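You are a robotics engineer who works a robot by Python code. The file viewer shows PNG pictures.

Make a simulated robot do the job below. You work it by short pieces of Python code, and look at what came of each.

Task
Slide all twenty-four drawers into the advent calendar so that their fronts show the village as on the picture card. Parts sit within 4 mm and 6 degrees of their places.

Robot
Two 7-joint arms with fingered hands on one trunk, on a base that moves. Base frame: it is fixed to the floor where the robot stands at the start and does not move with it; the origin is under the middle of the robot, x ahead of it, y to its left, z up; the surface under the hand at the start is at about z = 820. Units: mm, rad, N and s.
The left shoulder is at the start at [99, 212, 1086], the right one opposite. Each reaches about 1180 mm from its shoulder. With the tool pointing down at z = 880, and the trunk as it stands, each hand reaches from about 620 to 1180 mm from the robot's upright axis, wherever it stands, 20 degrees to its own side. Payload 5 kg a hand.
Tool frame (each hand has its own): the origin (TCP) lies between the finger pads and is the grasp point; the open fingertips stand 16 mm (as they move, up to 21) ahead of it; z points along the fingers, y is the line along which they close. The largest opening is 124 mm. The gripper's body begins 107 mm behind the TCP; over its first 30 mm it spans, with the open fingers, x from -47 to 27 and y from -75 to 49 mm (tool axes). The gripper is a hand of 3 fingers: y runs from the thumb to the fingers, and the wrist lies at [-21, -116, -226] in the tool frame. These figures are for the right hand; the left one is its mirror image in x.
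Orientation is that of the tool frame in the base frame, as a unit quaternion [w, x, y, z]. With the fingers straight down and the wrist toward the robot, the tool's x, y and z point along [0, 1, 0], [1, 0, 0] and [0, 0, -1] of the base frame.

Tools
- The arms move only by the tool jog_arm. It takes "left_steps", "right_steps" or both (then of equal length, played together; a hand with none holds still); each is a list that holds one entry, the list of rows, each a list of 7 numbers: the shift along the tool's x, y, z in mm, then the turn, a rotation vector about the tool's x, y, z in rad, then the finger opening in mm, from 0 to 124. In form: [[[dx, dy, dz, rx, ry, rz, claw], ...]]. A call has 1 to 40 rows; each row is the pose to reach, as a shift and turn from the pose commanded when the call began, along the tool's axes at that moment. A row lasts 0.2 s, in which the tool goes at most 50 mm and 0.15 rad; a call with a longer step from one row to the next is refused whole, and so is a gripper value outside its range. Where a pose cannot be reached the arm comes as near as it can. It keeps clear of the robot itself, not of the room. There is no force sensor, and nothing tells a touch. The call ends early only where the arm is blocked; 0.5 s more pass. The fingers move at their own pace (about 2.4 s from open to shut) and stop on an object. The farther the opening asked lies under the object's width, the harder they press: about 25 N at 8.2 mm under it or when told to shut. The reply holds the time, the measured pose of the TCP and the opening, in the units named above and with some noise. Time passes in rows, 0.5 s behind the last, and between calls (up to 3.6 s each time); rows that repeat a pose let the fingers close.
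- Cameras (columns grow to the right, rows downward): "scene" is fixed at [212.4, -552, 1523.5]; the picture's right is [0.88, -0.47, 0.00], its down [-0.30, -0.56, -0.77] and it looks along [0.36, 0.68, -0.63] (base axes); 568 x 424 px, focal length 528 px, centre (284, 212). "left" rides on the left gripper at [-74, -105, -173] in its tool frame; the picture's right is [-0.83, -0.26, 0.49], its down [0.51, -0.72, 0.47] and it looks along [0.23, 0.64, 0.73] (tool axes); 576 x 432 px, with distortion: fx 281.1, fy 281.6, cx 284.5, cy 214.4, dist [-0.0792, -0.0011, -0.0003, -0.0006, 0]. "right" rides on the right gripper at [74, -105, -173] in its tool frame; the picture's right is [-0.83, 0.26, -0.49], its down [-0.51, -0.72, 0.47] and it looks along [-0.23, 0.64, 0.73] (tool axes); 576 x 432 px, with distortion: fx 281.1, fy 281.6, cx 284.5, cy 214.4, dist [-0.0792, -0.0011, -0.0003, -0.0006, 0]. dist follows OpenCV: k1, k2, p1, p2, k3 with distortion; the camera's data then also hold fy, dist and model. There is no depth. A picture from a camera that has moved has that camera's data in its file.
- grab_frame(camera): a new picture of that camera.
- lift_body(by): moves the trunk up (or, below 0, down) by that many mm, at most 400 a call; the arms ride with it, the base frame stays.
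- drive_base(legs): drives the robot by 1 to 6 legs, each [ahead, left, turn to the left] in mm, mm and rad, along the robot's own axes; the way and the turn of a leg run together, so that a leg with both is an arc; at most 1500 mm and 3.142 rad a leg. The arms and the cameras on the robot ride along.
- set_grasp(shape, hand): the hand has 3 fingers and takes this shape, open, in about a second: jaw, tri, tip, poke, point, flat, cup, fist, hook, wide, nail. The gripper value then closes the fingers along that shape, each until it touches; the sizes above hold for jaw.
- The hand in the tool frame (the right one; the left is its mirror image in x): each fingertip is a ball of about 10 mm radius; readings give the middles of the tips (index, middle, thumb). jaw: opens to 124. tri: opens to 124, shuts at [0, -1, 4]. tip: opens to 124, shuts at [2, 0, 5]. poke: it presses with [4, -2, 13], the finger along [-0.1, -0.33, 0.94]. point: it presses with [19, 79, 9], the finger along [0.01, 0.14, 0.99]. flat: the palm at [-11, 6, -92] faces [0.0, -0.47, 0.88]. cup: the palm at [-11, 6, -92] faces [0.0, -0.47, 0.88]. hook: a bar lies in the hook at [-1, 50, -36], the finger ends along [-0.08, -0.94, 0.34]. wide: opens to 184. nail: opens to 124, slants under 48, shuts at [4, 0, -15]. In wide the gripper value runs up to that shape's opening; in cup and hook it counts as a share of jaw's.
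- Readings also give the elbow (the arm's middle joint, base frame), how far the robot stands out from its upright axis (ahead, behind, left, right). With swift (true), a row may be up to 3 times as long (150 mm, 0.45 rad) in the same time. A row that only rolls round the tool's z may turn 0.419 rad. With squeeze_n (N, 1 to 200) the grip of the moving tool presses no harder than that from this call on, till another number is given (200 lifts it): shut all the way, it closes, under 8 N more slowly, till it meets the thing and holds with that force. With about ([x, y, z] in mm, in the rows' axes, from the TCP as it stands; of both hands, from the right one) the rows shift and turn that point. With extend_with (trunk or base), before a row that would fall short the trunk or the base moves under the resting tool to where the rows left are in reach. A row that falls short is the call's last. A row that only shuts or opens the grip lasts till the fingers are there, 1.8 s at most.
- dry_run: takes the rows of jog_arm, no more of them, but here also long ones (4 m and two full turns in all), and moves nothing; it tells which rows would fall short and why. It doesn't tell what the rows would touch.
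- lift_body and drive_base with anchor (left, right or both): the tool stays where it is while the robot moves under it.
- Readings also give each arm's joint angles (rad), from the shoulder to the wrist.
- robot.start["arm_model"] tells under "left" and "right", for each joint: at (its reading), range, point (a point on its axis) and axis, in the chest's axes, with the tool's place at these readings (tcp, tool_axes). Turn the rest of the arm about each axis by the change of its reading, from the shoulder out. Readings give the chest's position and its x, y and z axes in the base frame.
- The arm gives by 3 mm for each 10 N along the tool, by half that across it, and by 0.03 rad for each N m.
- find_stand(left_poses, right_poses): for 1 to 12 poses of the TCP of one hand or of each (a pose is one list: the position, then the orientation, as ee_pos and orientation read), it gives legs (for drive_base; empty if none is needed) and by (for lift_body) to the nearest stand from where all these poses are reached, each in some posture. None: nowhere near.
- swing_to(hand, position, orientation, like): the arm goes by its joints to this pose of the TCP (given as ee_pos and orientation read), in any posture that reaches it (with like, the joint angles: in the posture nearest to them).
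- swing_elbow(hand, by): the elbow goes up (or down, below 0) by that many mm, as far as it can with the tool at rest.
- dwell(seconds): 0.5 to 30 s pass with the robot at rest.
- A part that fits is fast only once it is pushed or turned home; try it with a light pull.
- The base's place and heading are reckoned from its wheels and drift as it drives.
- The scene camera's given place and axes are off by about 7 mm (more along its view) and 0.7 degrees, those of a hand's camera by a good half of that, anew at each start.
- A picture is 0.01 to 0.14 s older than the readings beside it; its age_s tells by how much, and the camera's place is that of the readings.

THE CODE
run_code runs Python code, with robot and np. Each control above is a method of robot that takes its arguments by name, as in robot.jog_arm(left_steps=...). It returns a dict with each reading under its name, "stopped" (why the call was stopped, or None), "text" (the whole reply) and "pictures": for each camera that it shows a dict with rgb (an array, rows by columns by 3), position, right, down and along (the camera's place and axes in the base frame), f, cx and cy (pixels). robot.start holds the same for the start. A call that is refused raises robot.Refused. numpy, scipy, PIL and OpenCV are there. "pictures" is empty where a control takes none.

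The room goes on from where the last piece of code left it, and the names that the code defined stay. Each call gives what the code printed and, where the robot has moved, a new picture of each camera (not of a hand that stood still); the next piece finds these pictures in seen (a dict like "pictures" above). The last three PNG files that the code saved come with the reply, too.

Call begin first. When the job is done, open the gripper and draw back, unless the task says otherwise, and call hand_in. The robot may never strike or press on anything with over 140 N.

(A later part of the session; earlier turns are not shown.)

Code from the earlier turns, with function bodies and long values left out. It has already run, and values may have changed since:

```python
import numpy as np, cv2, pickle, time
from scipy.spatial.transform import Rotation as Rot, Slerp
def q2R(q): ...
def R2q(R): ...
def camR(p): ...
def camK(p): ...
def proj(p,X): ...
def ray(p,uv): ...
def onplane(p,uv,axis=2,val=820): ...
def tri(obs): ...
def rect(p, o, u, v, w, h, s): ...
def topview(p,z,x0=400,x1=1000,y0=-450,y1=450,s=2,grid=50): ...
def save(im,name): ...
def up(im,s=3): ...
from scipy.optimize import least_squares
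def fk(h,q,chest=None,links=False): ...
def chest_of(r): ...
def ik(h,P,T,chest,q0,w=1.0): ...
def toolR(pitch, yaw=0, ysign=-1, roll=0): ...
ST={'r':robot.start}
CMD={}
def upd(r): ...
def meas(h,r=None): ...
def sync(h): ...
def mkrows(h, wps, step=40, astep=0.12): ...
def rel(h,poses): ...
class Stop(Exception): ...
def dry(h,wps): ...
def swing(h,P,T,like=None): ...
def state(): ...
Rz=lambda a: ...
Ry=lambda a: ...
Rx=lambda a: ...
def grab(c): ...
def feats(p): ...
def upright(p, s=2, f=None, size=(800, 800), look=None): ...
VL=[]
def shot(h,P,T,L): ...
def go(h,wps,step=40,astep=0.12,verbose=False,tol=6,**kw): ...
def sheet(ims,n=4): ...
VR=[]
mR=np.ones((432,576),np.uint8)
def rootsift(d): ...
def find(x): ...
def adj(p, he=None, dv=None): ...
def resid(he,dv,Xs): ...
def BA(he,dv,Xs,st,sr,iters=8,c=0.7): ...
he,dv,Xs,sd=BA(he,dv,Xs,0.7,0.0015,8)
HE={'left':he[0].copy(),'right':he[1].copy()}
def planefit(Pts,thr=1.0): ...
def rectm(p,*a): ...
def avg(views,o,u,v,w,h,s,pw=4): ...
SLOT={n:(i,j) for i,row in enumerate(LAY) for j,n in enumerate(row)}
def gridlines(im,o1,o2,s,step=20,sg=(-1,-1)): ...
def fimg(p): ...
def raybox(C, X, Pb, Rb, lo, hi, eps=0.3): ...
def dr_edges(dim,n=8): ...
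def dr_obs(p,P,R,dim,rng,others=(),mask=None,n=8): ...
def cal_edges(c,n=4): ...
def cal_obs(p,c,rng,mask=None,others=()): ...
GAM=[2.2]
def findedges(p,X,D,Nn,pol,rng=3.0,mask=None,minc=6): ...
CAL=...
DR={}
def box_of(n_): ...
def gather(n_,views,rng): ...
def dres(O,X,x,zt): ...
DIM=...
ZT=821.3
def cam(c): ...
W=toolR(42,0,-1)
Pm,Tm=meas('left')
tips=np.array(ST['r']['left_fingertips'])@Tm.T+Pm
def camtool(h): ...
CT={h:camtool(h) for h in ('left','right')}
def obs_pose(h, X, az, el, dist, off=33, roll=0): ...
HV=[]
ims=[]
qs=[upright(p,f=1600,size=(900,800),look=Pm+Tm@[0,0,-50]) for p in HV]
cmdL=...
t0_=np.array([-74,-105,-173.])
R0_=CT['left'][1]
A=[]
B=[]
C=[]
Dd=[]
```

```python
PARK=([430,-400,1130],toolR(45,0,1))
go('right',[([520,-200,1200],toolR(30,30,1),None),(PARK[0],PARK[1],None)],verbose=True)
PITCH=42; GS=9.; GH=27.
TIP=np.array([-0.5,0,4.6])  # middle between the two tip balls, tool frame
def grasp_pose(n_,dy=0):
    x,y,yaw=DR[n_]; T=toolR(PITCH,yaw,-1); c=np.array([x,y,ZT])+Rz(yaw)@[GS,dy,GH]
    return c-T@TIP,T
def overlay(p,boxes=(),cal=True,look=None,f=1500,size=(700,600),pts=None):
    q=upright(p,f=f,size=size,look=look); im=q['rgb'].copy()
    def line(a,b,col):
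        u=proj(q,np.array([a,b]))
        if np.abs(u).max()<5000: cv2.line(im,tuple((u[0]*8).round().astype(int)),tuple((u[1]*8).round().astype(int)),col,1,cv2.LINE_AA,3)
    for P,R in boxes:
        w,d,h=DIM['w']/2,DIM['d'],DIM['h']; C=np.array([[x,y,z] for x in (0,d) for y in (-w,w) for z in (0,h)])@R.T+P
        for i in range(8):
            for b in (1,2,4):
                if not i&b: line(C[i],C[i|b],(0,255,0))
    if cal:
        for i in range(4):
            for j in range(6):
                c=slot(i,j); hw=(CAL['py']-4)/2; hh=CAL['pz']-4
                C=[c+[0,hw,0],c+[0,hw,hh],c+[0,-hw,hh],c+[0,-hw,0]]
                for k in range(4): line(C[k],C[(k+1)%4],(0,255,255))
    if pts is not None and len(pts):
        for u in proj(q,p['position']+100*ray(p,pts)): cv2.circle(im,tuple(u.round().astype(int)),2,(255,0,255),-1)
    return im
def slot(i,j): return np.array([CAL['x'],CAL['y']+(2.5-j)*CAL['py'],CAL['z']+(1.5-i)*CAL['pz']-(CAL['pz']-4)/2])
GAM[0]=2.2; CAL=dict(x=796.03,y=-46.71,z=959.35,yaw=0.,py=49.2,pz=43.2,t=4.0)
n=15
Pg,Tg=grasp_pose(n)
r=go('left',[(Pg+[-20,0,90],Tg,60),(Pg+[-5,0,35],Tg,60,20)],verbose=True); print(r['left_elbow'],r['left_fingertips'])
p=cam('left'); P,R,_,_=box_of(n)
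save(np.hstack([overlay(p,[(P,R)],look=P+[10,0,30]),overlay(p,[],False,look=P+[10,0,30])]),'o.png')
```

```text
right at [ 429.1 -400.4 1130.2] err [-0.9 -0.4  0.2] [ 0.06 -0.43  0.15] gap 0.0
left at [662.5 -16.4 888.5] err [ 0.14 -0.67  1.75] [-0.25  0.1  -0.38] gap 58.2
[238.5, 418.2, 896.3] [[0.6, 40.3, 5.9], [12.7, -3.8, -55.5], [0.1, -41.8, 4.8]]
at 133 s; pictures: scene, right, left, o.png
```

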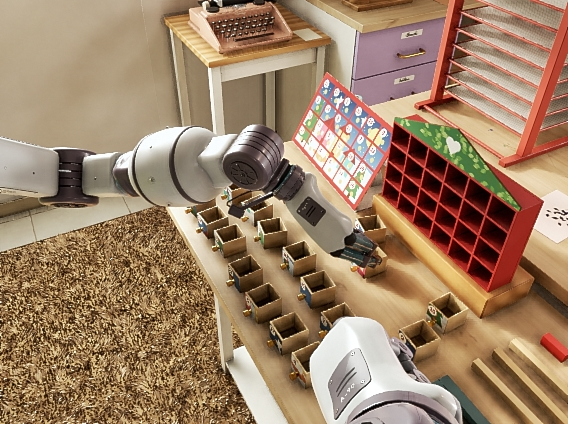

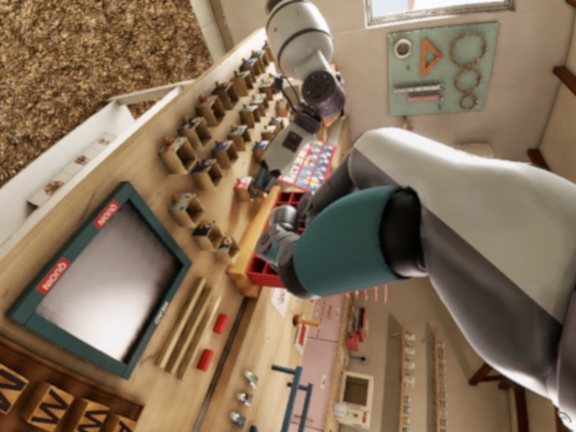

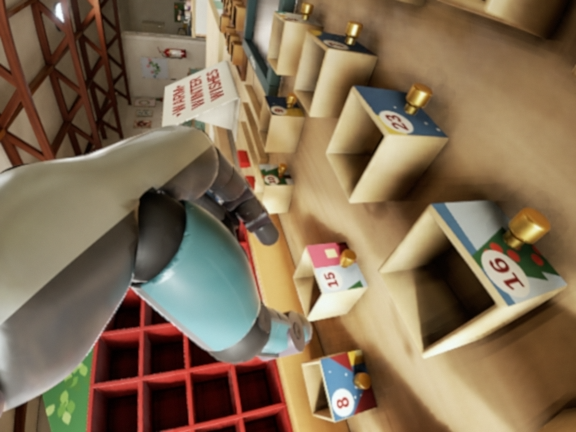

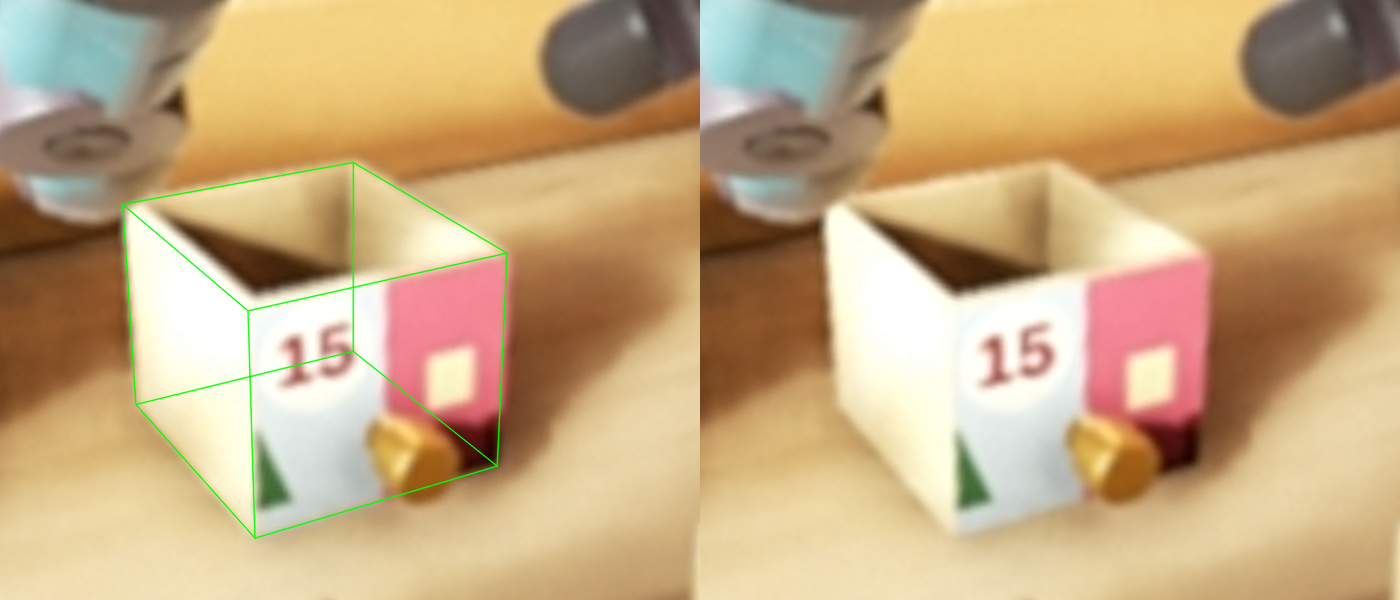

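```python
pre=p
r=upd(robot.swing_elbow(hand='left',by=90)); print(r['left_elbow'],r['left_joint angles'],r['left_ee_pos'],r['stopped'])
r=go('left',[(Pg+[0,0,-1.5],Tg,60,12)],verbose=True); print(r['left_elbow'],r['left_fingertips'])
p1=cam('left')
r=go('left',[(None,None,0),(None,None,0)],verbose=True,squeeze_n=10); print(r['left_fingertips'])
p2=cam('left')
save(np.hstack([overlay(p1,[(P,R)],look=P+[10,0,30]),overlay(p2,[(P,R)],look=P+[10,0,30])]),'o.png')
```

```text
[273.3, 470.3, 986.6] [1.457, 0.639, -1.115, 1.883, 0.754, -0.805, -0.654] [662.0, -15.1, 888.4] None
left at [667.  -15.2 851.8] err [-0.36  0.53  1.55] [ 0.02 -0.26 -0.14] gap 58.2
[267.4, 466.4, 972.2] [[0.6, 40.3, 5.9], [12.7, -3.8, -55.5], [0.1, -41.8, 4.8]]
left at [667.1 -15.1 851.8] err [-0.26  0.63  1.55] [ 0.02 -0.26 -0.14] gap 40.3
[[-2.2, 28.5, 5.2], [13.2, -3.4, -62.1], [0.2, -31.9, 3.6]]
at 138 s; pictures: scene, left, o.png
```

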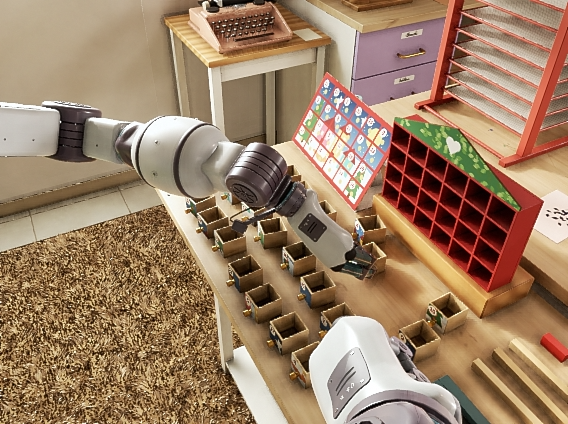

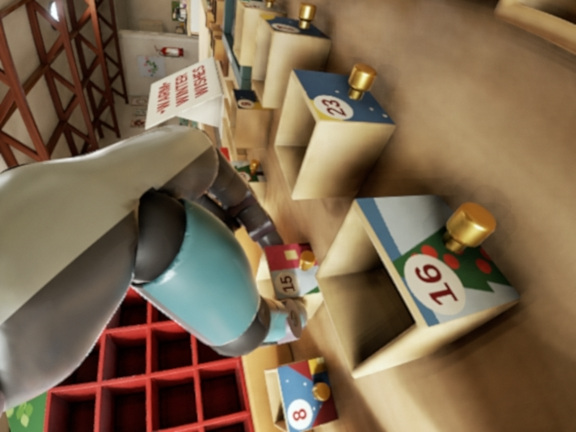

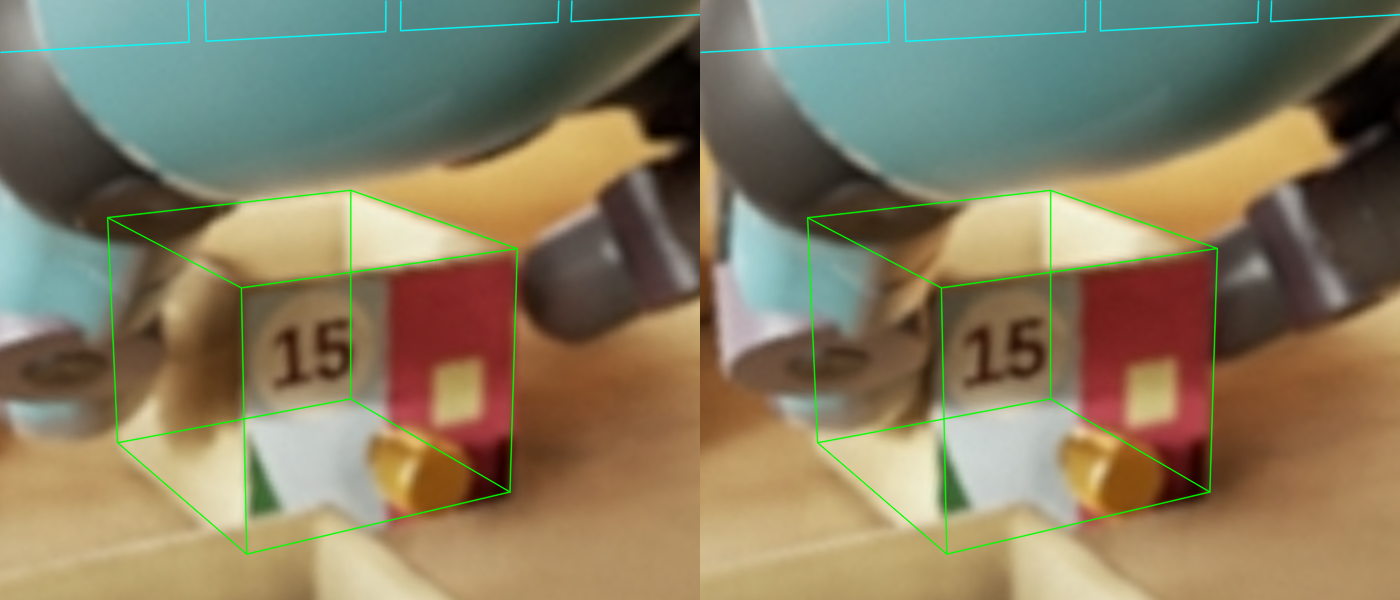

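```python
r=go('left',[(Pg+[0,0,15],Tg,None,8),(Pg+[0,0,60],Tg,None,20)],verbose=True); p3=cam('left'); print(r['left_fingertips'])
# nominal in-hand pose
H0R=toolR(PITCH,0,-1).T; H0P=TIP-H0R@[GS,0,GH]
def tool_for(Pd,Rd,HP,HR):
    T=Rd@HR.T; return Pd-T@HP,T
i,j=SLOT[n]; S0=slot(i,j)+[-DIM['d'],0,1.0]
Pt,Tt=tool_for(S0+[-35,0,0],np.eye(3),H0P,H0R)
r=go('left',[(Pt,Tt,None,20)],verbose=True); print(r['left_elbow'],r['left_fingertips'])
p4=cam('left')
def inhand_guess(p,HP=H0P,HR=H0R):
    # tool pose from the raw camera data
    Rc=camR(p)@Rot.from_rotvec(HE['left'][3:]).as_matrix().T; C=p['position']-Rc@HE['left'][:3]
    T=Rc@CT['left'][1].T; P=C-T@CT['left'][0]
    return P+T@HP,T@HR
g3=inhand_guess(p3); g4=inhand_guess(p4)
save(np.hstack([overlay(p3,[g3],look=g3[0]+[10,0,20]),overlay(p4,[g4],look=g4[0]+[10,0,20])]),'o.png')
```

```text
left at [667.7 -15.9 913.2] err [ 0.34 -0.17  1.45] [ 0.02 -0.26 -0.14] gap 39.9
[[-1.1, 27.9, 5.3], [13.3, -3.8, -71.1], [-0.5, -30.0, 3.3]]
left at [718.7  27.7 950.2] err [-0.45  0.61  0.6 ] [-0.05  0.1   0.1 ] gap 39.9
[293.5, 483.4, 1040.7] [[-1.1, 27.9, 5.3], [13.3, -3.8, -71.1], [-0.5, -30.0, 3.3]]
at 141 s; pictures: scene, left, o.png
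```

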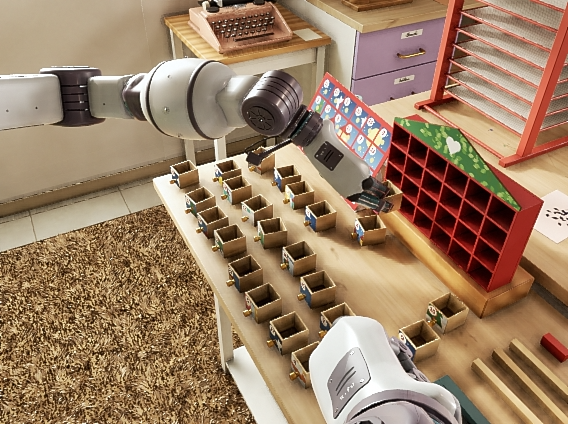

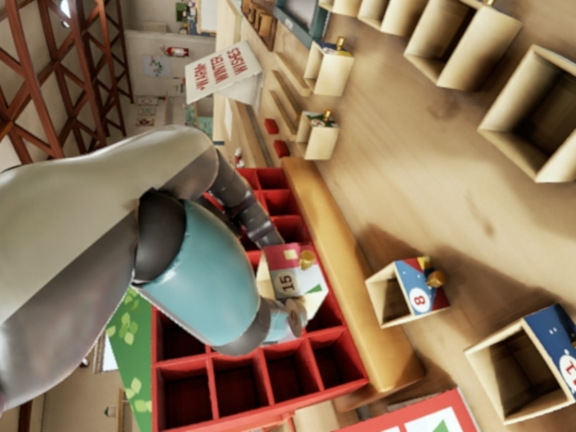

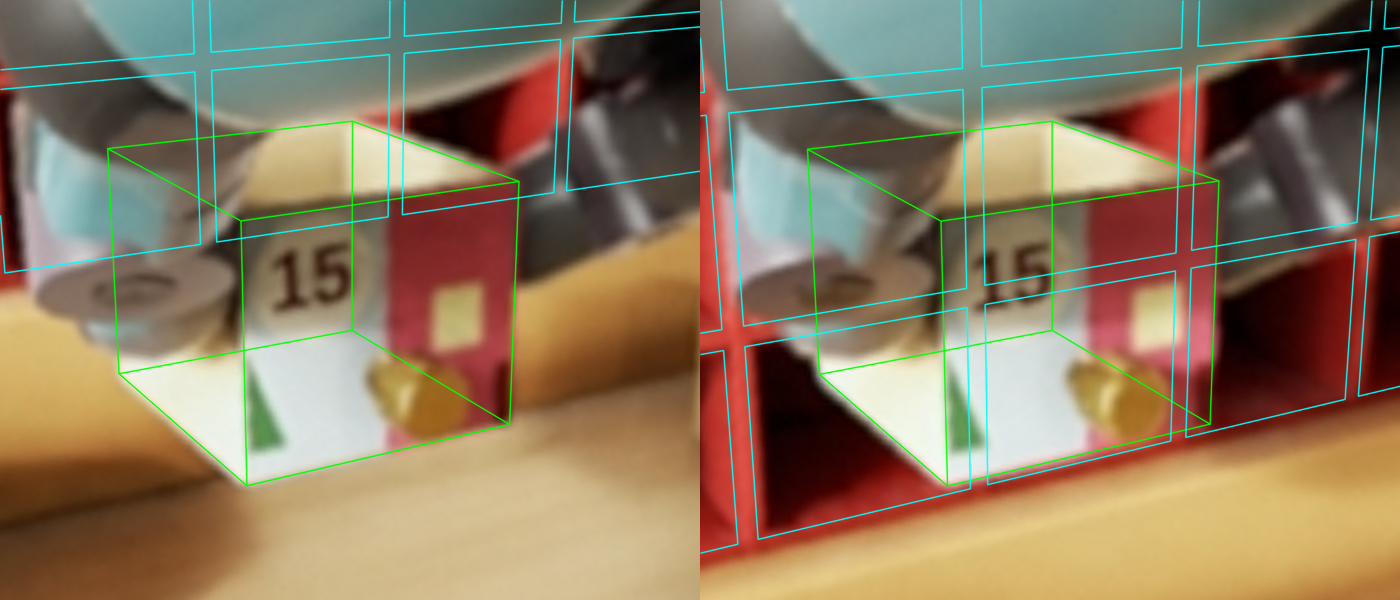

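```python
Xo=slot(i,j)+[-25,0,18]
Po,To=obs_pose('right',Xo,55,14,370,off=33); print(Po,Po-Xo,Po+To@[-21,-116,-226])
t=dry('right',[(Po,To,None)])['text']; print(t)
t0=time.time()
if t.startswith('every'):
    r=go('right',[(Po+[-60,-30,20],To,None),(Po,To,None,20)],verbose=True); print(r['right_elbow'],r['right_joint angles'])
    pr=cam('right'); pl=cam('left'); g=inhand_guess(pl); print(time.time()-t0)
    ps=grab('scene')
    save(np.hstack([overlay(pr,[g],look=g[0]+[30,0,20],f=2200),overlay(pr,[],False,look=g[0]+[30,0,20],f=2200),overlay(ps,[],False,look=g[0]+[30,0,20],f=4500)]),'o.png')
```

```text
[ 714.03 -128.42 1097.  ] [ -57.   -155.51  160.85] [ 558.2  -329.45 1113.56]
every row is in reach
right fingertips at the last pose, as now bent (base frame): [[652.0, -161.0, 1103.0], [661.0, -169.0, 1121.0], [678.0, -112.0, 1088.0]]
right at [ 715.8 -128.4 1097.6] err [1.77 0.02 0.6 ] [0.1  0.05 0.11] gap 0.0
[198.8, -532.9, 959.5] [1.225, 0.764, -0.545, 1.77, 2.032, -0.522, -1.941]
4.823358058929443
at 144 s; pictures: scene, right
```

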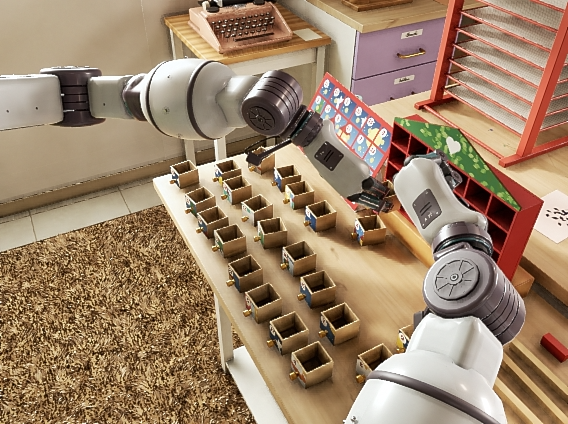

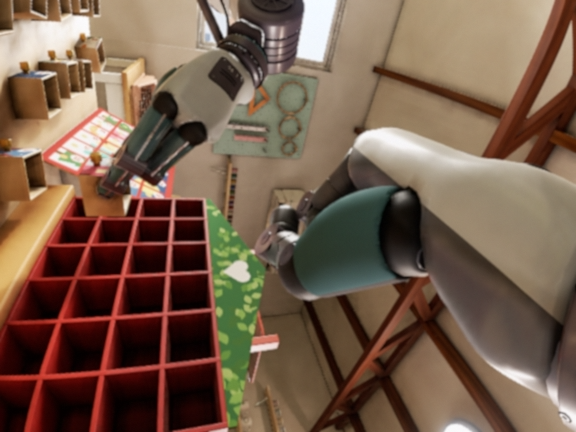

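View /workdir/runs/start0/o.png

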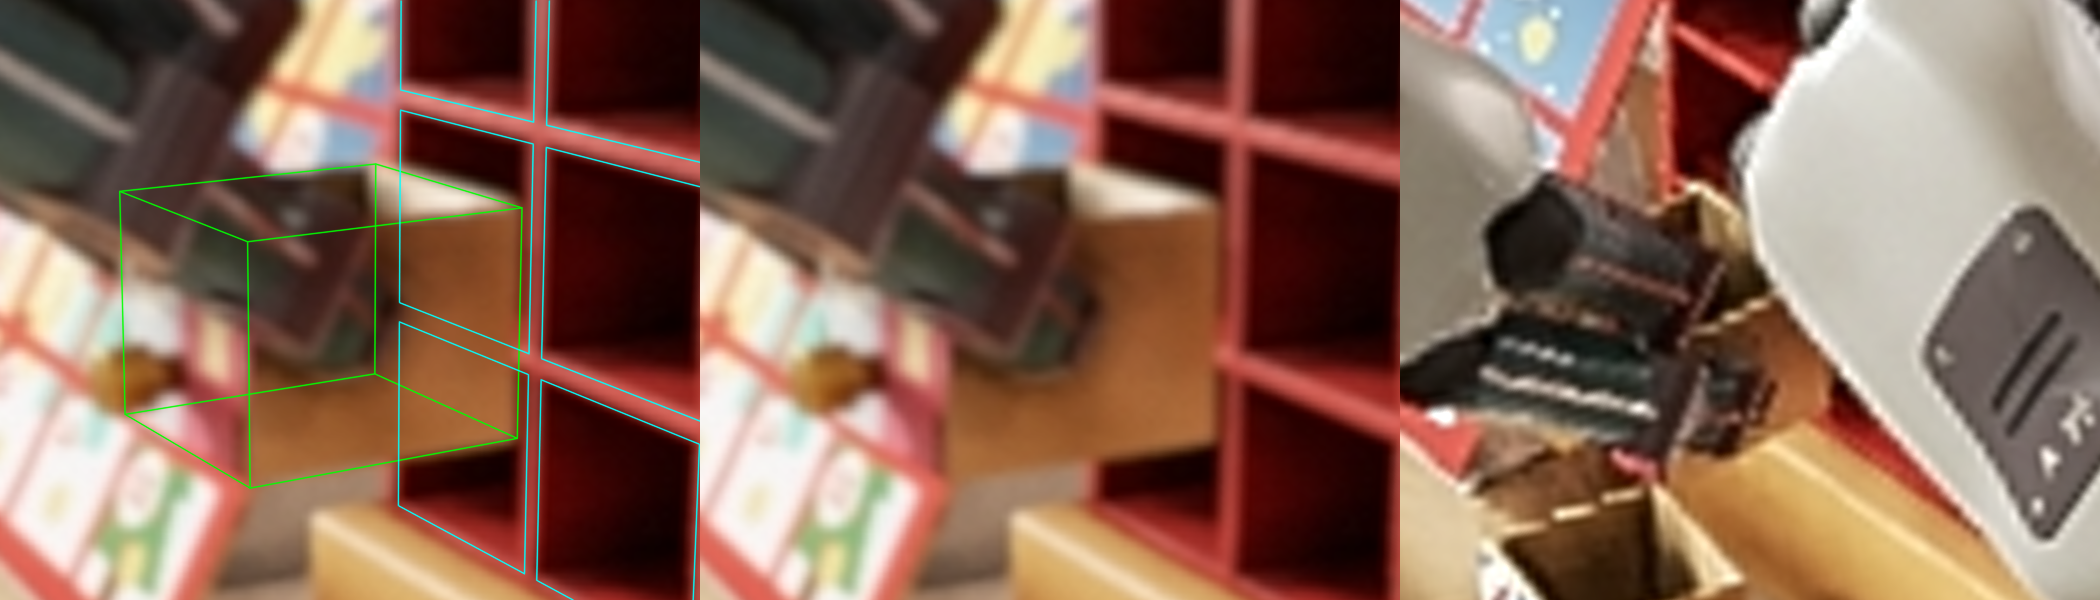

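```python
lib = r'''
CAPS=[((-1,29,5),(-2,42,-6),12),((-2,42,-6),(-4,62,-40),14),((-4,62,-40),(-8,55,-95),17),((20,55,-95),(22,62,-42),16),((22,62,-42),(16,30,-35),13),((16,30,-35),(13,-4,-65),12),
      ((0,-31,3),(0,-38,-8),13),((0,-38,-8),(0,-50,-35),15),((0,-50,-35),(-3,-50,-100),22),((3,35,-110),(15,-60,-190),45)]
def capmask(p,P,T,base=None):
    m=np.ones(p['rgb'].shape[:2],np.uint8) if base is None else base.copy()
    caps=CAPS if p['cam']!='left' else [CAPS[0],CAPS[1],CAPS[6],CAPS[7]]
    a=np.linspace(0,2*np.pi,16,endpoint=False)
    for A,B,r in caps:
        pts=[]
        for c in (A,B):
            c=P+T@np.array(c,float); d=c-p['position']; D=np.linalg.norm(d); d/=D
            if d@p['along']<0.3: continue
            u=np.cross(d,[0,0,1.]); u/=np.linalg.norm(u); v=np.cross(d,u)
            pts.append(proj(p,c+r*(np.cos(a)[:,None]*u+np.sin(a)[:,None]*v)))
        if pts: cv2.fillConvexPoly(m,cv2.convexHull(np.clip(np.vstack(pts),-3000,3000).round().astype(np.int32)),0)
    return m
def tool_from_cam(p):
    h=p['cam']; Rc=camR(p)@Rot.from_rotvec(HE[h][3:]).as_matrix().T; C=p['position']-Rc@HE[h][:3]
    T=Rc@CT[h][1].T; return C-T@CT[h][0],T
FILLED={}
def cal_obs2(p,rng,mask,others,near):
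    X,D,N,cell=cal_edges(CAL,6); v=p['position']-X; v/=np.linalg.norm(v,axis=1,keepdims=True)
    vis=((v*N).sum(1)<-0.02)&(v[:,0]<-0.35)
    vis&=~np.isin(cell,[SLOT[k][0]*6+SLOT[k][1] for k in FILLED])
    for Po,Ro,lo,hi in others: vis&=~raybox(p['position'],X,Po,Ro,lo,hi)
    for k in FILLED: vis&=~raybox(p['position'],X,slot(*SLOT[k]),np.eye(3),[-18,-8,4],[-0.5,8,21])
    X,D,N=X[vis],D[vis],N[vis]
    if len(X)==0: return X,np.zeros((0,2)),np.zeros((0,2)),np.zeros(0)
    uv,n,w=findedges(p,X,D,N,-np.ones(len(X)),rng,mask)
    w=w*np.exp(-np.linalg.norm(X-near,axis=1)/150); k=w>0
    return X[k],uv[k],n[k],w[k]
DC=np.array([24.,0,18.5])
def estimate(pl,others_p,HP,HR,sp=1.5,sa=2.0,rngs=(3.5,2,1.5),start=None):
    # returns drawer pose (world), in-hand pose, corrected cameras
    ps=[pl]+list(others_p); nc=len(ps)
    def unpack(x):
        qs=[adj(p,None,x[6+6*k:12+6*k]*[1,1,1,.0175,.0175,.0175]) for k,p in enumerate(ps)]
        P,T=tool_from_cam(qs[0]); R0=T@HR; G=P+T@HP+R0@[GS,0,GH]
        R=R0@Rot.from_rotvec(np.radians(x[3:6])).as_matrix()
        return qs,G+R0@x[:3]-R@[GS,0,GH],R,P,T
    x=np.zeros(6+6*nc); sig=np.r_[[sp]*3,[sa]*3,np.tile([.6]*3+[.06]*3,nc)]
    if start is not None: x[:6]=start
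    Xd=dr_edges(DIM,10)[0]
    for p in ps:
        if p.get('lin_g')!=GAM[0]: p['lin']=((p['rgb']/255.)**GAM[0]).astype(np.float32); p['lin_g']=GAM[0]
    for rng in rngs:
        qs,Pd,Rd,P,T=unpack(x); O=[]
        for q in qs:
            m=capmask(q,P,T,MASK2[q['cam']])
            # the part already in the calendar is hidden
            uv,nn,w=dr_obs(q,Pd,Rd,DIM,rng,(),m,10); w=w*((Xd@Rd.T+Pd)[:,0]<CAL['x']-1.5); k=w>0
            C=cal_obs2(q,min(rng,2.),m,[(Pd,Rd,[-18,-DIM['w']/2-2,-2],[DIM['d']+2,DIM['w']/2+2,DIM['h']+2])],Pd+Rd@[48,0,18])
            O.append(((Xd[k],uv[k],nn[k],w[k]),C))
        def f(x,raw=False):
            qs,Pd,Rd,_,_=unpack(x); out=[]
            for q,(A,C) in zip(qs,O):
                for X,uv,nn,w in ((A[0]@Rd.T+Pd,)+A[1:],C):
                    r=((proj(q,X)-uv)*nn).sum(1) if len(X) else np.zeros(0)
                    out.append(r if raw else w*np.sign(r)*np.sqrt(np.log1p((r/.4)**2))*.4/.45)
            return out if raw else np.concatenate(out+[x/sig])
        s=least_squares(f,x,diff_step=None,x_scale=sig,method='lm',max_nfev=400); x=s.x
    qs,Pd,Rd,P,T=unpack(x); rr=f(x,True)
    return dict(P=Pd,R=Rd,HP=T.T@(Pd-P),HR=T.T@Rd,qs=qs,x=x,O=O,tool=(P,T),n=[len(r) for r in rr],med=[round(float(np.median(np.abs(r))),2) if len(r) else None for r in rr],sd=np.sqrt(np.diag(np.linalg.inv(s.jac.T@s.jac))))
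def backerr(E,n_):
    # middle of the drawer's back face against the middle of the slot; and angles
    c=slot(*SLOT[n_])+[0,0,(CAL['pz']-4)/2]; b=E['P']+E['R']@[DIM['d'],0,DIM['h']/2]
    return b-c,np.degrees(Rot.from_matrix(E['R']).as_rotvec())
def showE(E,name='o.png',raw=False):
    ims=[]
    for q,(A,C) in zip(E['qs'],E['O']):
        D=np.linalg.norm(q['position']-E['P']); look=E['P']+[25,0,18]
        ims.append(overlay(q,[(E['P'],E['R'])],look=look,f=5.5*D,size=(480,440),pts=np.vstack([A[1],C[1]])))
        ims.append(overlay(q,[],False,look=look,f=5.5*D,size=(480,440)))
    im=np.hstack(ims)
    if name: save(im,name)
    return im
'''
open('lib5.py','w').write(lib); exec(lib)
mL2=np.ones((432,576),np.uint8); cv2.fillPoly(mL2,[np.array([[0,165],[100,145],[180,122],[210,130],[222,150],[255,190],[270,225],[245,240],[256,268],[263,296],[275,345],[240,360],[205,352],[130,295],[92,362],[30,405],[0,415]])],0)
MASK2={'left':mL2,'right':mR}
t0=time.time(); E=estimate(pl,[pr],H0P,H0R); print(time.time()-t0,E['x'],E['sd'],E['n'],E['med'],backerr(E,n))
showE(E)
ims=[]
for q in E['qs']:
    m=capmask(q,*E['tool'],MASK2[q['cam']]); im=q['rgb'].copy(); im[m==0]=im[m==0]//2+np.array([0,60,0],np.uint8); ims.append(im)
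save(up(np.hstack(ims),1.7),'m.png')
E1=estimate(pl,[],H0P,H0R); print(E1['x'],E1['sd'],backerr(E1,n))
```

```text
1.6747095584869385 [ 0.2   0.36  0.57 -0.71  2.45  0.15  0.37  0.68 -0.79  0.02  0.02  0.05  0.39  0.74 -0.76 -0.04  0.04 -0.04] [0.38 0.19 0.18 0.64 0.39 0.39 0.38 0.26 0.28 0.05 0.05 0.05 0.38 0.35 0.29 0.04 0.05 0.05] [32, 68, 29, 215] [0.26, 0.06, 0.23, 0.12] (array([-36.06,   1.24,  -0.39]), array([-0.67,  2.54,  0.23]))
[-1.14  0.88  1.26  0.03  2.23  0.38  0.24  0.74 -0.67  0.02  0.03  0.04] [1.02 0.54 0.47 0.79 0.9  0.67 0.43 0.26 0.29 0.05 0.05 0.05] (array([-37.5 ,   2.06,   0.54]), array([0.06, 2.34, 0.45]))
at 144 s; pictures: o.png, m.png
```

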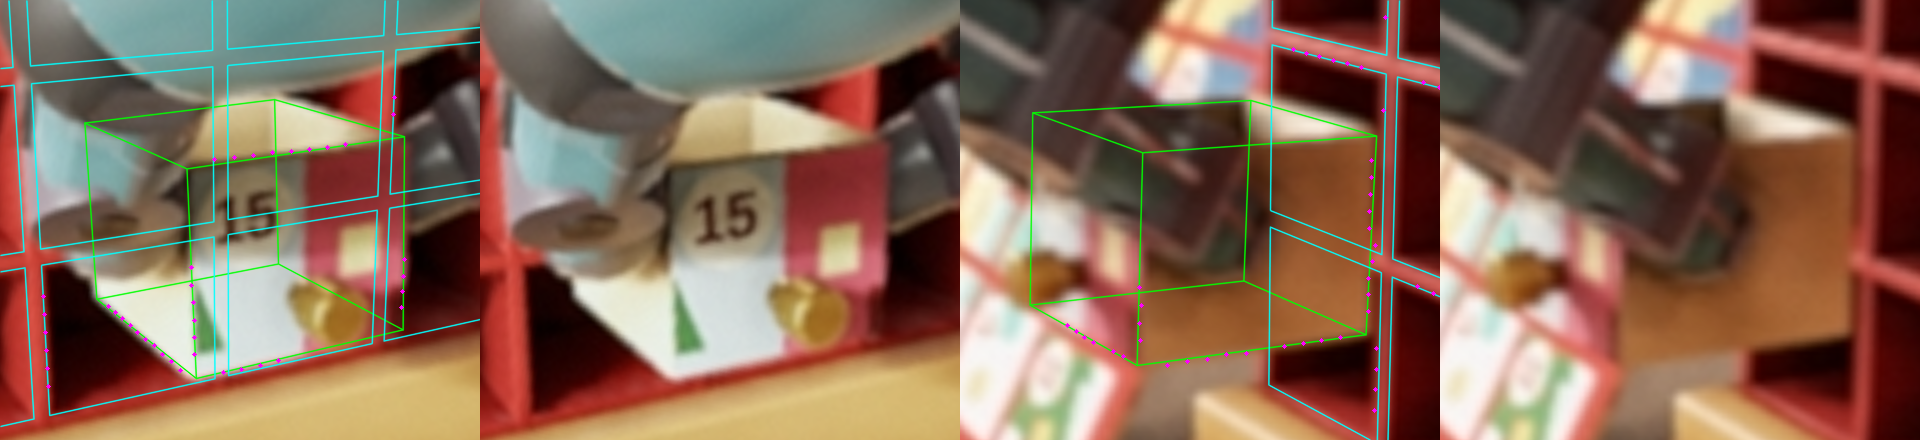

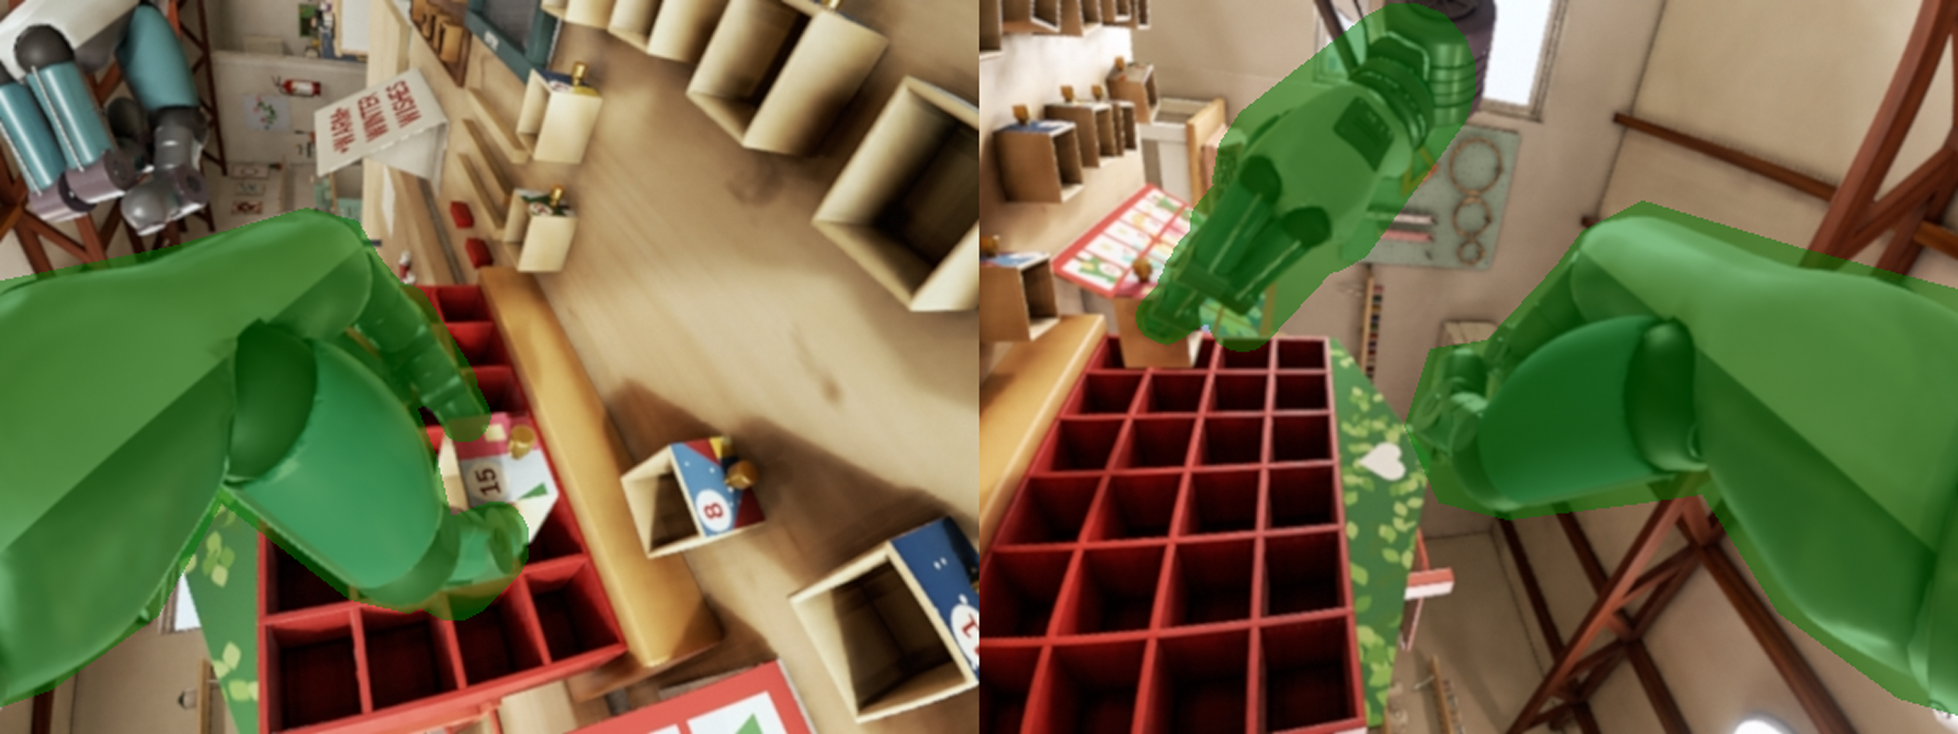

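```python
lib = r'''
def capsocc(C,X,P,T,caps=None):
    occ=np.zeros(len(X),bool); D=X-C; L2=(D*D).sum(1)
    for A,B,r in caps or CAPS:
        for u in np.linspace(0,1,max(2,int(np.linalg.norm(np.subtract(A,B))/(r*.5))+1)):
            c=P+T@(np.array(A)*(1-u)+np.array(B)*u); t=np.clip(((c-C)@D.T)/L2,0,1)
            occ|=np.linalg.norm(C+D*t[:,None]-c,axis=1)<r
    return occ
def dr_model(n=10):
    X,D,N1,N2,K,I=dr_edges(DIM,n); u=np.linspace(.5,.93,n//2)[:,None]; w=DIM['w']/2-DIM['t']; d=DIM['d']-DIM['t']
    for sy in (1,-1):
        X=np.vstack([X,np.array([d,sy*w,0])+u*[0,0,DIM['h']]]); D=np.vstack([D,np.tile([0,0,1.],(len(u),1))]); N1=np.vstack([N1,np.tile([0,-sy,0.],(len(u),1))]); N2=np.vstack([N2,np.tile([-1.,0,0],(len(u),1))]); K=np.r_[K,['c']*len(u)]
    return X,D,N1,N2,K
def dr_obs2(p,P,R,rng,mask,tool=None,others=()):
    X,D,N1,N2,K=dr_model(); c=(p['position']-P)@R; v=c-X; v/=np.linalg.norm(v,axis=1,keepdims=True)
    a=(v*N1).sum(1); b=(v*N2).sum(1); sil=(a>0)!=(b>0)
    vis=np.where(K=='i',(b>0.3)&(a<-0.03),(sil&(np.maximum(a,b)>0.1))|((K=='f')&(a>0.2)&(b>0.1)))
    top=X+v*((DIM['h']-X[:,2])/np.maximum(v[:,2],1e-3))[:,None]
    vis=np.where(K=='c',(a>.15)&(b>.15)&(top[:,0]>8)&(np.abs(top[:,1])<DIM['w']/2-7),vis)
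    vis&=~raybox(c,X,np.zeros(3),np.eye(3),[-16,-7,5.5],[-1,7,19.5])
    Xw=X@R.T+P
    if tool is not None: vis&=~capsocc(p['position'],Xw,*tool)
    for Po,Ro,lo,hi in others: vis&=~raybox(p['position'],Xw,Po,Ro,lo,hi)
    vis&=Xw[:,0]<CAL['x']-1.5
    if not vis.any(): return np.zeros((0,3)),np.zeros((0,2)),np.zeros((0,2)),np.zeros(0)
    uv,nn,w=findedges(p,Xw[vis],D[vis]@R.T,N1[vis]@R.T,np.where(K[vis]=='i',-1,0),rng,mask,4); k=w>0
    return X[vis][k],uv[k],nn[k],np.sqrt(w[k])
def knobs(): return [(slot(*SLOT[k]),np.eye(3),[-18,-7.5,5],[-0.5,7.5,20]) for k in FILLED]
def estimate(pl,others_p,HP,HR,sp=1.5,sa=2.0,rngs=(3.5,2,1.5),held=True,drw=None):
    ps=[pl]+list(others_p); nc=len(ps)
    def unpack(x):
        qs=[adj(p,None,x[6+6*k:12+6*k]*[1,1,1,.0175,.0175,.0175]) for k,p in enumerate(ps)]
        P,T=tool_from_cam(qs[0])
        if drw is None: R0=T@HR; G=P+T@HP+R0@[GS,0,GH]
        else: R0=drw[1]; G=drw[0]+R0@[GS,0,GH]
        R=R0@Rot.from_rotvec(np.radians(x[3:6])).as_matrix()
        return qs,G+R0@x[:3]-R@[GS,0,GH],R,P,T
    x=np.zeros(6+6*nc); sig=np.r_[np.ones(3)*sp,np.ones(3)*sa,np.tile([.6]*3+[.06]*3,nc)]
    for p in ps:
        if p.get('lin_g')!=GAM[0]: p['lin']=((p['rgb']/255.)**GAM[0]).astype(np.float32); p['lin_g']=GAM[0]
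    for rng in rngs:
        qs,Pd,Rd,P,T=unpack(x); O=[]
        for q in qs:
            m=capmask(q,P,T,MASK2[q['cam']])
            A=dr_obs2(q,Pd,Rd,rng,MASK2[q['cam']],(P,T),knobs())
            C=cal_obs2(q,min(rng,2.),m,[(Pd,Rd,[-18,-DIM['w']/2-2,-2],[DIM['d']+2,DIM['w']/2+2,DIM['h']+2])],Pd+Rd@[48,0,18])
            O.append((A,C))
        def f(x,raw=False):
            qs,Pd,Rd,_,_=unpack(x); out=[]
            for q,(A,C) in zip(qs,O):
                for X,uv,nn,w in ((A[0]@Rd.T+Pd,)+A[1:],C):
                    r=((proj(q,X)-uv)*nn).sum(1) if len(X) else np.zeros(0)
                    out.append(r if raw else w*np.sign(r)*np.sqrt(np.log1p((r/.5)**2))*.5/.45)
            return out if raw else np.concatenate(out+[x/sig])
        def jac(x):
            f0=f(x); return np.stack([(f(x+np.eye(len(x))[k]*1e-3)-f0)/1e-3 for k in range(len(x))],1)
        s=least_squares(f,x,jac,x_scale=sig,max_nfev=15); x=s.x
    qs,Pd,Rd,P,T=unpack(x); rr=f(x,True)
    return dict(P=Pd,R=Rd,HP=T.T@(Pd-P),HR=T.T@Rd,qs=qs,x=x,O=O,tool=(P,T),rr=rr,n=[len(r) for r in rr],med=[round(float(np.median(np.abs(r))),2) if len(r) else None for r in rr],sd=np.sqrt(np.diag(np.linalg.inv(s.jac.T@s.jac))))
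def correct(E,n_,gap,dz=0.,dy=0.,gain=1.0,Rwant=np.eye(3)):
    # commanded tool pose that puts the middle of the back face 'gap' before the slot's middle
    c=slot(*SLOT[n_])+[-gap,dy,(CAL['pz']-4)/2+dz]; b=E['P']+E['R']@[DIM['d'],0,DIM['h']/2]
    dR=Rot.from_rotvec(gain*Rot.from_matrix(Rwant@E['R'].T).as_rotvec()).as_matrix()
    Pc,Tc=CMD['left']; Pt=E['tool'][0]
    return Pc+(c+dR@(Pt-b)-Pt),dR@Tc
def rep(E,n_,tag=''):
    e,a=backerr(E,n_); print(tag,'back',e,'ang',a,'inhand',E['x'][:6],'n',E['n'],E['med'])
'''
open('lib6.py','w').write(lib); exec(lib)
E=estimate(pl,[pr],H0P,H0R); rep(E,n); print(E['sd'][:6])
Pn,Tn=correct(E,n,6); print(Pn-CMD['left'][0])
go('left',[(Pn,Tn,None,10)],verbose=True)
pl=cam('left'); pr=cam('right'); E=estimate(pl,[pr],H0P,H0R); rep(E,n); showE(E)
```

```text
back [-36.09   1.38   0.39] ang [-0.53  1.53  0.31] inhand [-0.37  0.52  0.72 -0.57  1.44  0.22] n [50, 68, 43, 215] [0.24, 0.07, 0.34, 0.12]
[0.3  0.17 0.16 0.41 0.3  0.3 ]
[29.78 -1.26 -1.5 ]
left at [748.8  26.4 949. ] err [-0.13  0.57  0.9 ] [ 0.07 -0.01 -0.18] gap 39.9
 back [-5.31 -0.54 -0.07] ang [ 0.1  -0.09 -0.18] inhand [-0.56  0.59  0.69 -0.54  1.46  0.11] n [49, 74, 42, 184] [0.14, 0.11, 0.18, 0.11]
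at 145 s; pictures: scene, left, o.png
```

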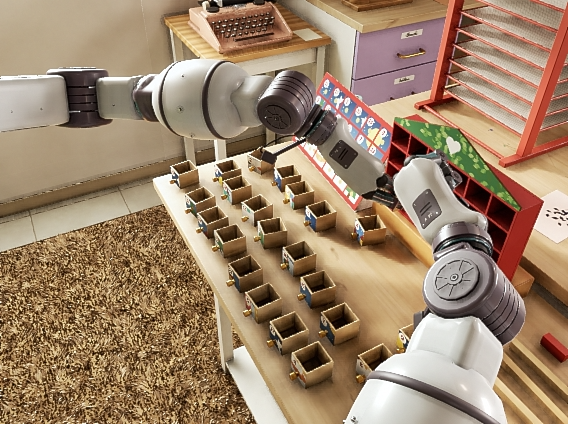

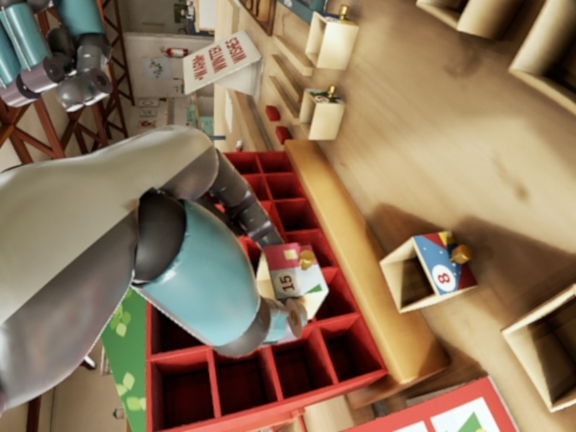

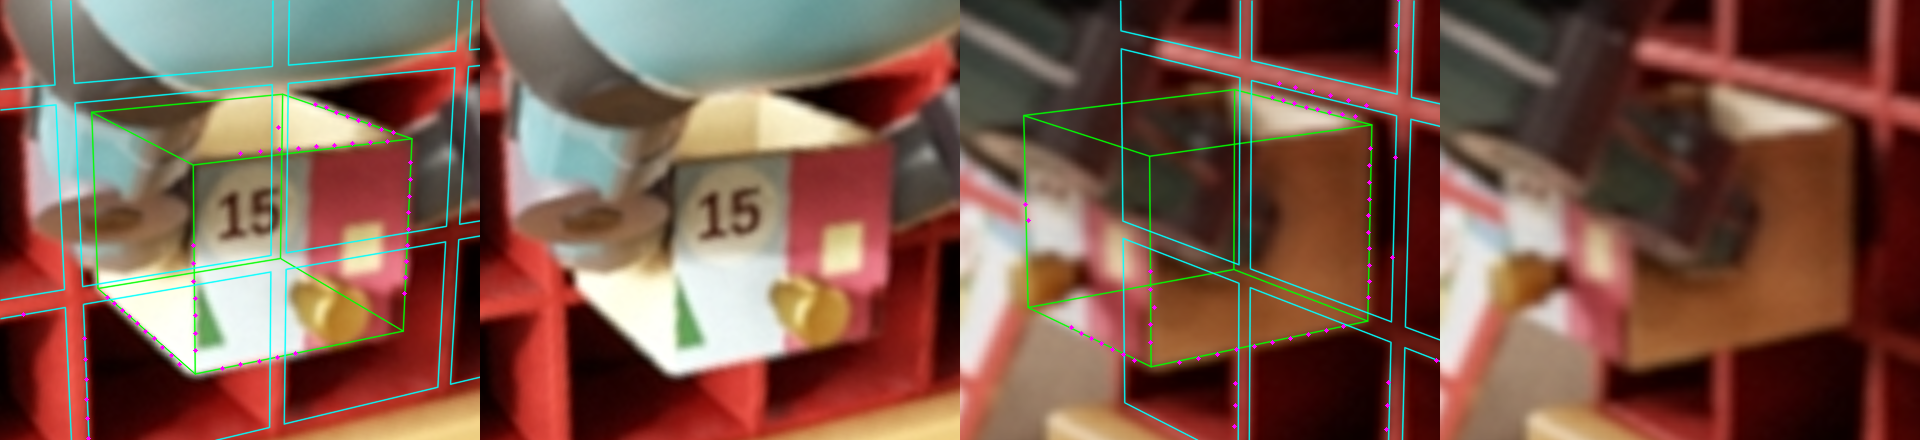

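```python
def look(n_,HP,HR,tag='',**kw):
    pl=cam('left'); pr=cam('right'); E=estimate(pl,[pr],HP,HR,**kw); rep(E,n_,tag); return E
HP,HR=E['HP'],E['HR']
Pn,Tn=correct(E,n,2.5,gain=0); go('left',[(Pn,Tn,None,3)],verbose=True)
E=look(n,HP,HR,sp=1,sa=1); a=showE(E,None)
e,_=backerr(E,n)
if abs(e[1])<0.5 and abs(e[2])<0.5:
    Pn,Tn=correct(E,n,-6,gain=0); go('left',[(Pn,Tn,None,2)],verbose=True)
    E=look(n,HP,HR,sp=1,sa=1); a=np.vstack([a,showE(E,None)])
save(a,'o.png')
```

```text
left at [751.3  26.8 949. ] err [-0.44  0.43  0.83] [ 0.12 -0.27 -0.03] gap 39.9
 back [-2.52 -0.03  0.25] ang [ 0.32 -0.12 -0.01] inhand [-0.16  0.07  0.15  0.22  0.08  0.18] n [49, 75, 43, 175] [0.21, 0.16, 0.23, 0.12]
left at [760.1  27.4 949.4] err [-0.16  1.    1.49] [ 0.12 -0.27 -0.03] gap 39.9
 back [ 6.11 -0.25 -0.53] ang [-0.09  0.75 -0.24] inhand [ 0.12 -0.12 -0.16 -0.18  0.95 -0.05] n [49, 89, 25, 167] [0.17, 0.11, 0.16, 0.12]
at 147 s; pictures: scene, left, o.png
```

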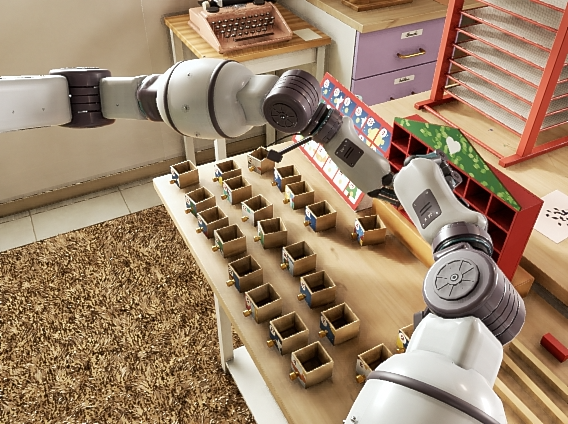

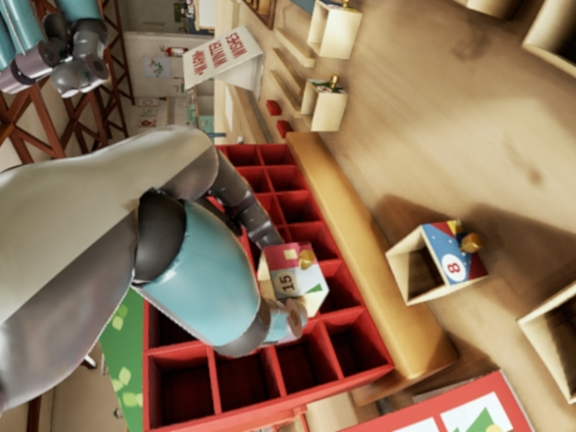

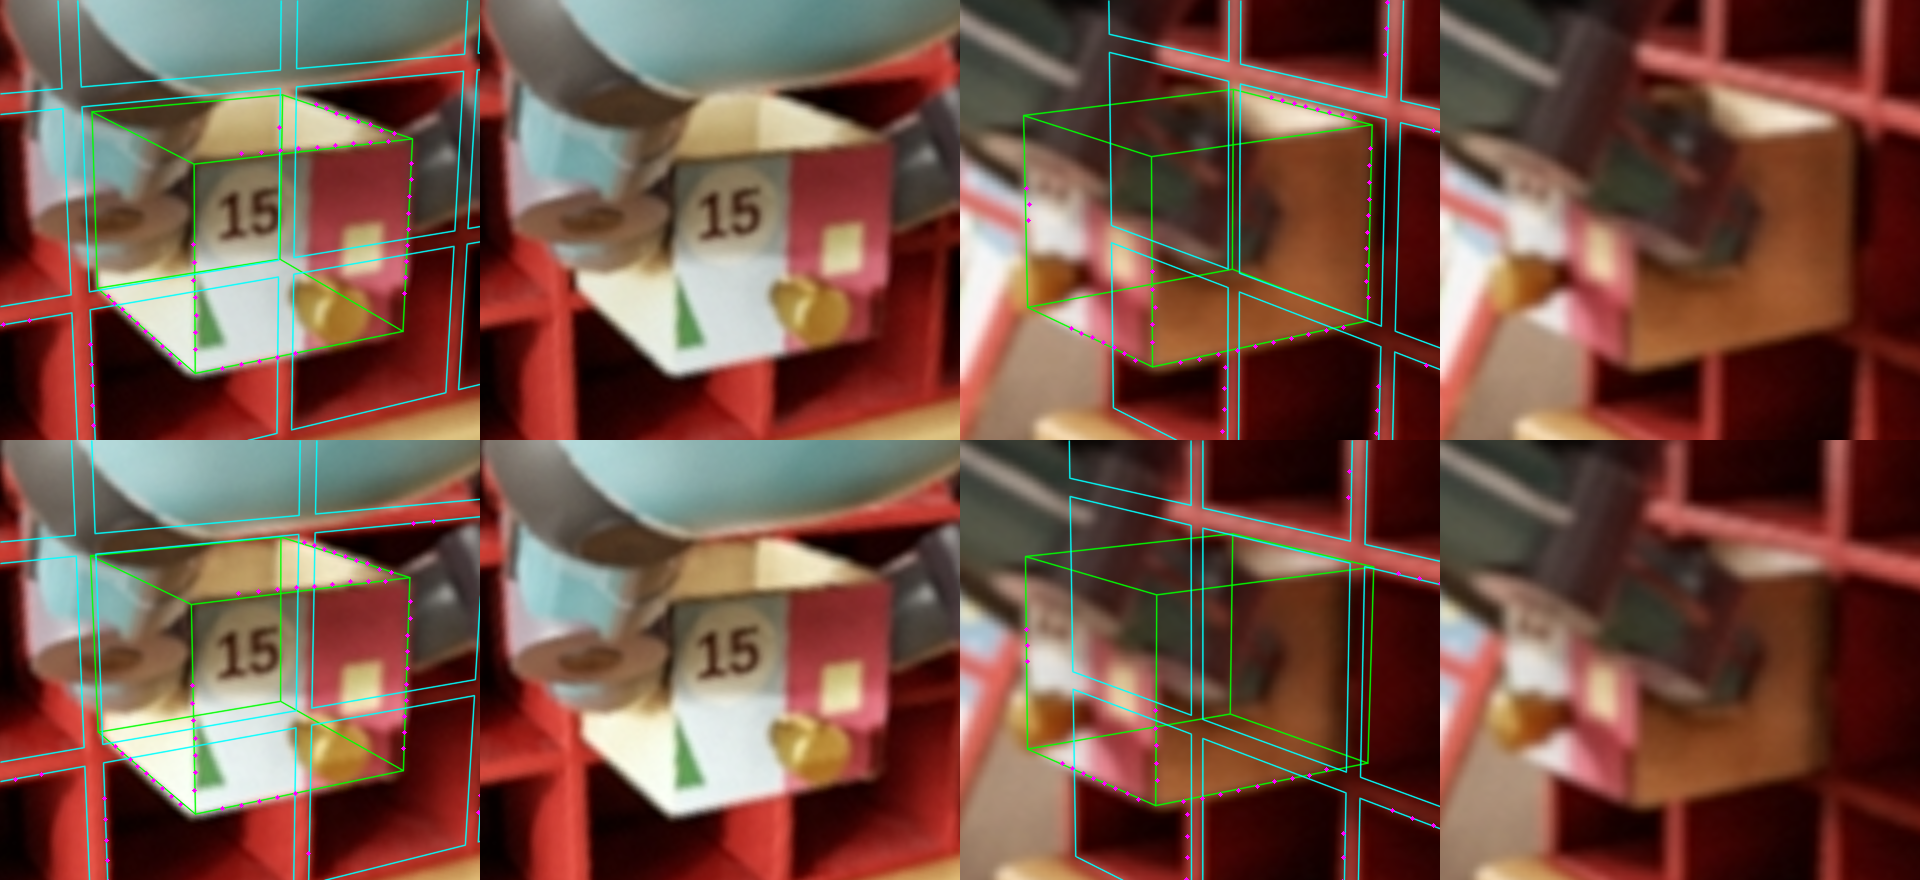

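```python
Pn=CMD['left'][0]+[18,0.1,0]; go('left',[(Pn,None,None,3)],verbose=True)
E=look(n,HP,HR,sp=1,sa=1); a=showE(E,None)
e,_=backerr(E,n)
if e[0]>22:
    r=go('left',[(None,None,51),(None,None,51)],verbose=True); print(r['left_fingertips'])
    go('left',[(Pn+[-28,0,0],None,None,7)],verbose=True)
    E2=look(n,HP,HR,sp=2,sa=3,drw=(E['P'],E['R'])); a=np.vstack([a,showE(E2,None)])
save(a,'o.png')
```

```text
left at [777.4  27.6 948.2] err [-0.86  1.1   0.29] [-0.03 -0.27  0.03] gap 36.4
 back [23.65 -0.22 -0.94] ang [ 0.23  0.59 -1.24] inhand [ 0.65  0.34 -0.7   0.15  0.73 -1.07] n [40, 102, 20, 158] [0.16, 0.11, 0.16, 0.13]
left at [777.2  27.8 948.3] err [-1.06  1.3   0.39] [ 0.12 -0.27 -0.03] gap 49.2
[[0.1, 35.0, 5.2], [13.7, -4.7, -57.2], [0.5, -37.2, 3.8]]
left at [749.8  26.9 950.2] err [-0.46  0.4   2.29] [-0.03 -0.37  0.02] gap 49.4
 back [23.92  0.12 -1.27] ang [ 0.29  0.23 -0.57] inhand [ 0.21 -0.12 -0.56  0.06 -0.35  0.67] n [29, 86, 15, 181] [0.11, 0.09, 0.12, 0.12]
at 152 s; pictures: scene, left, o.png
```

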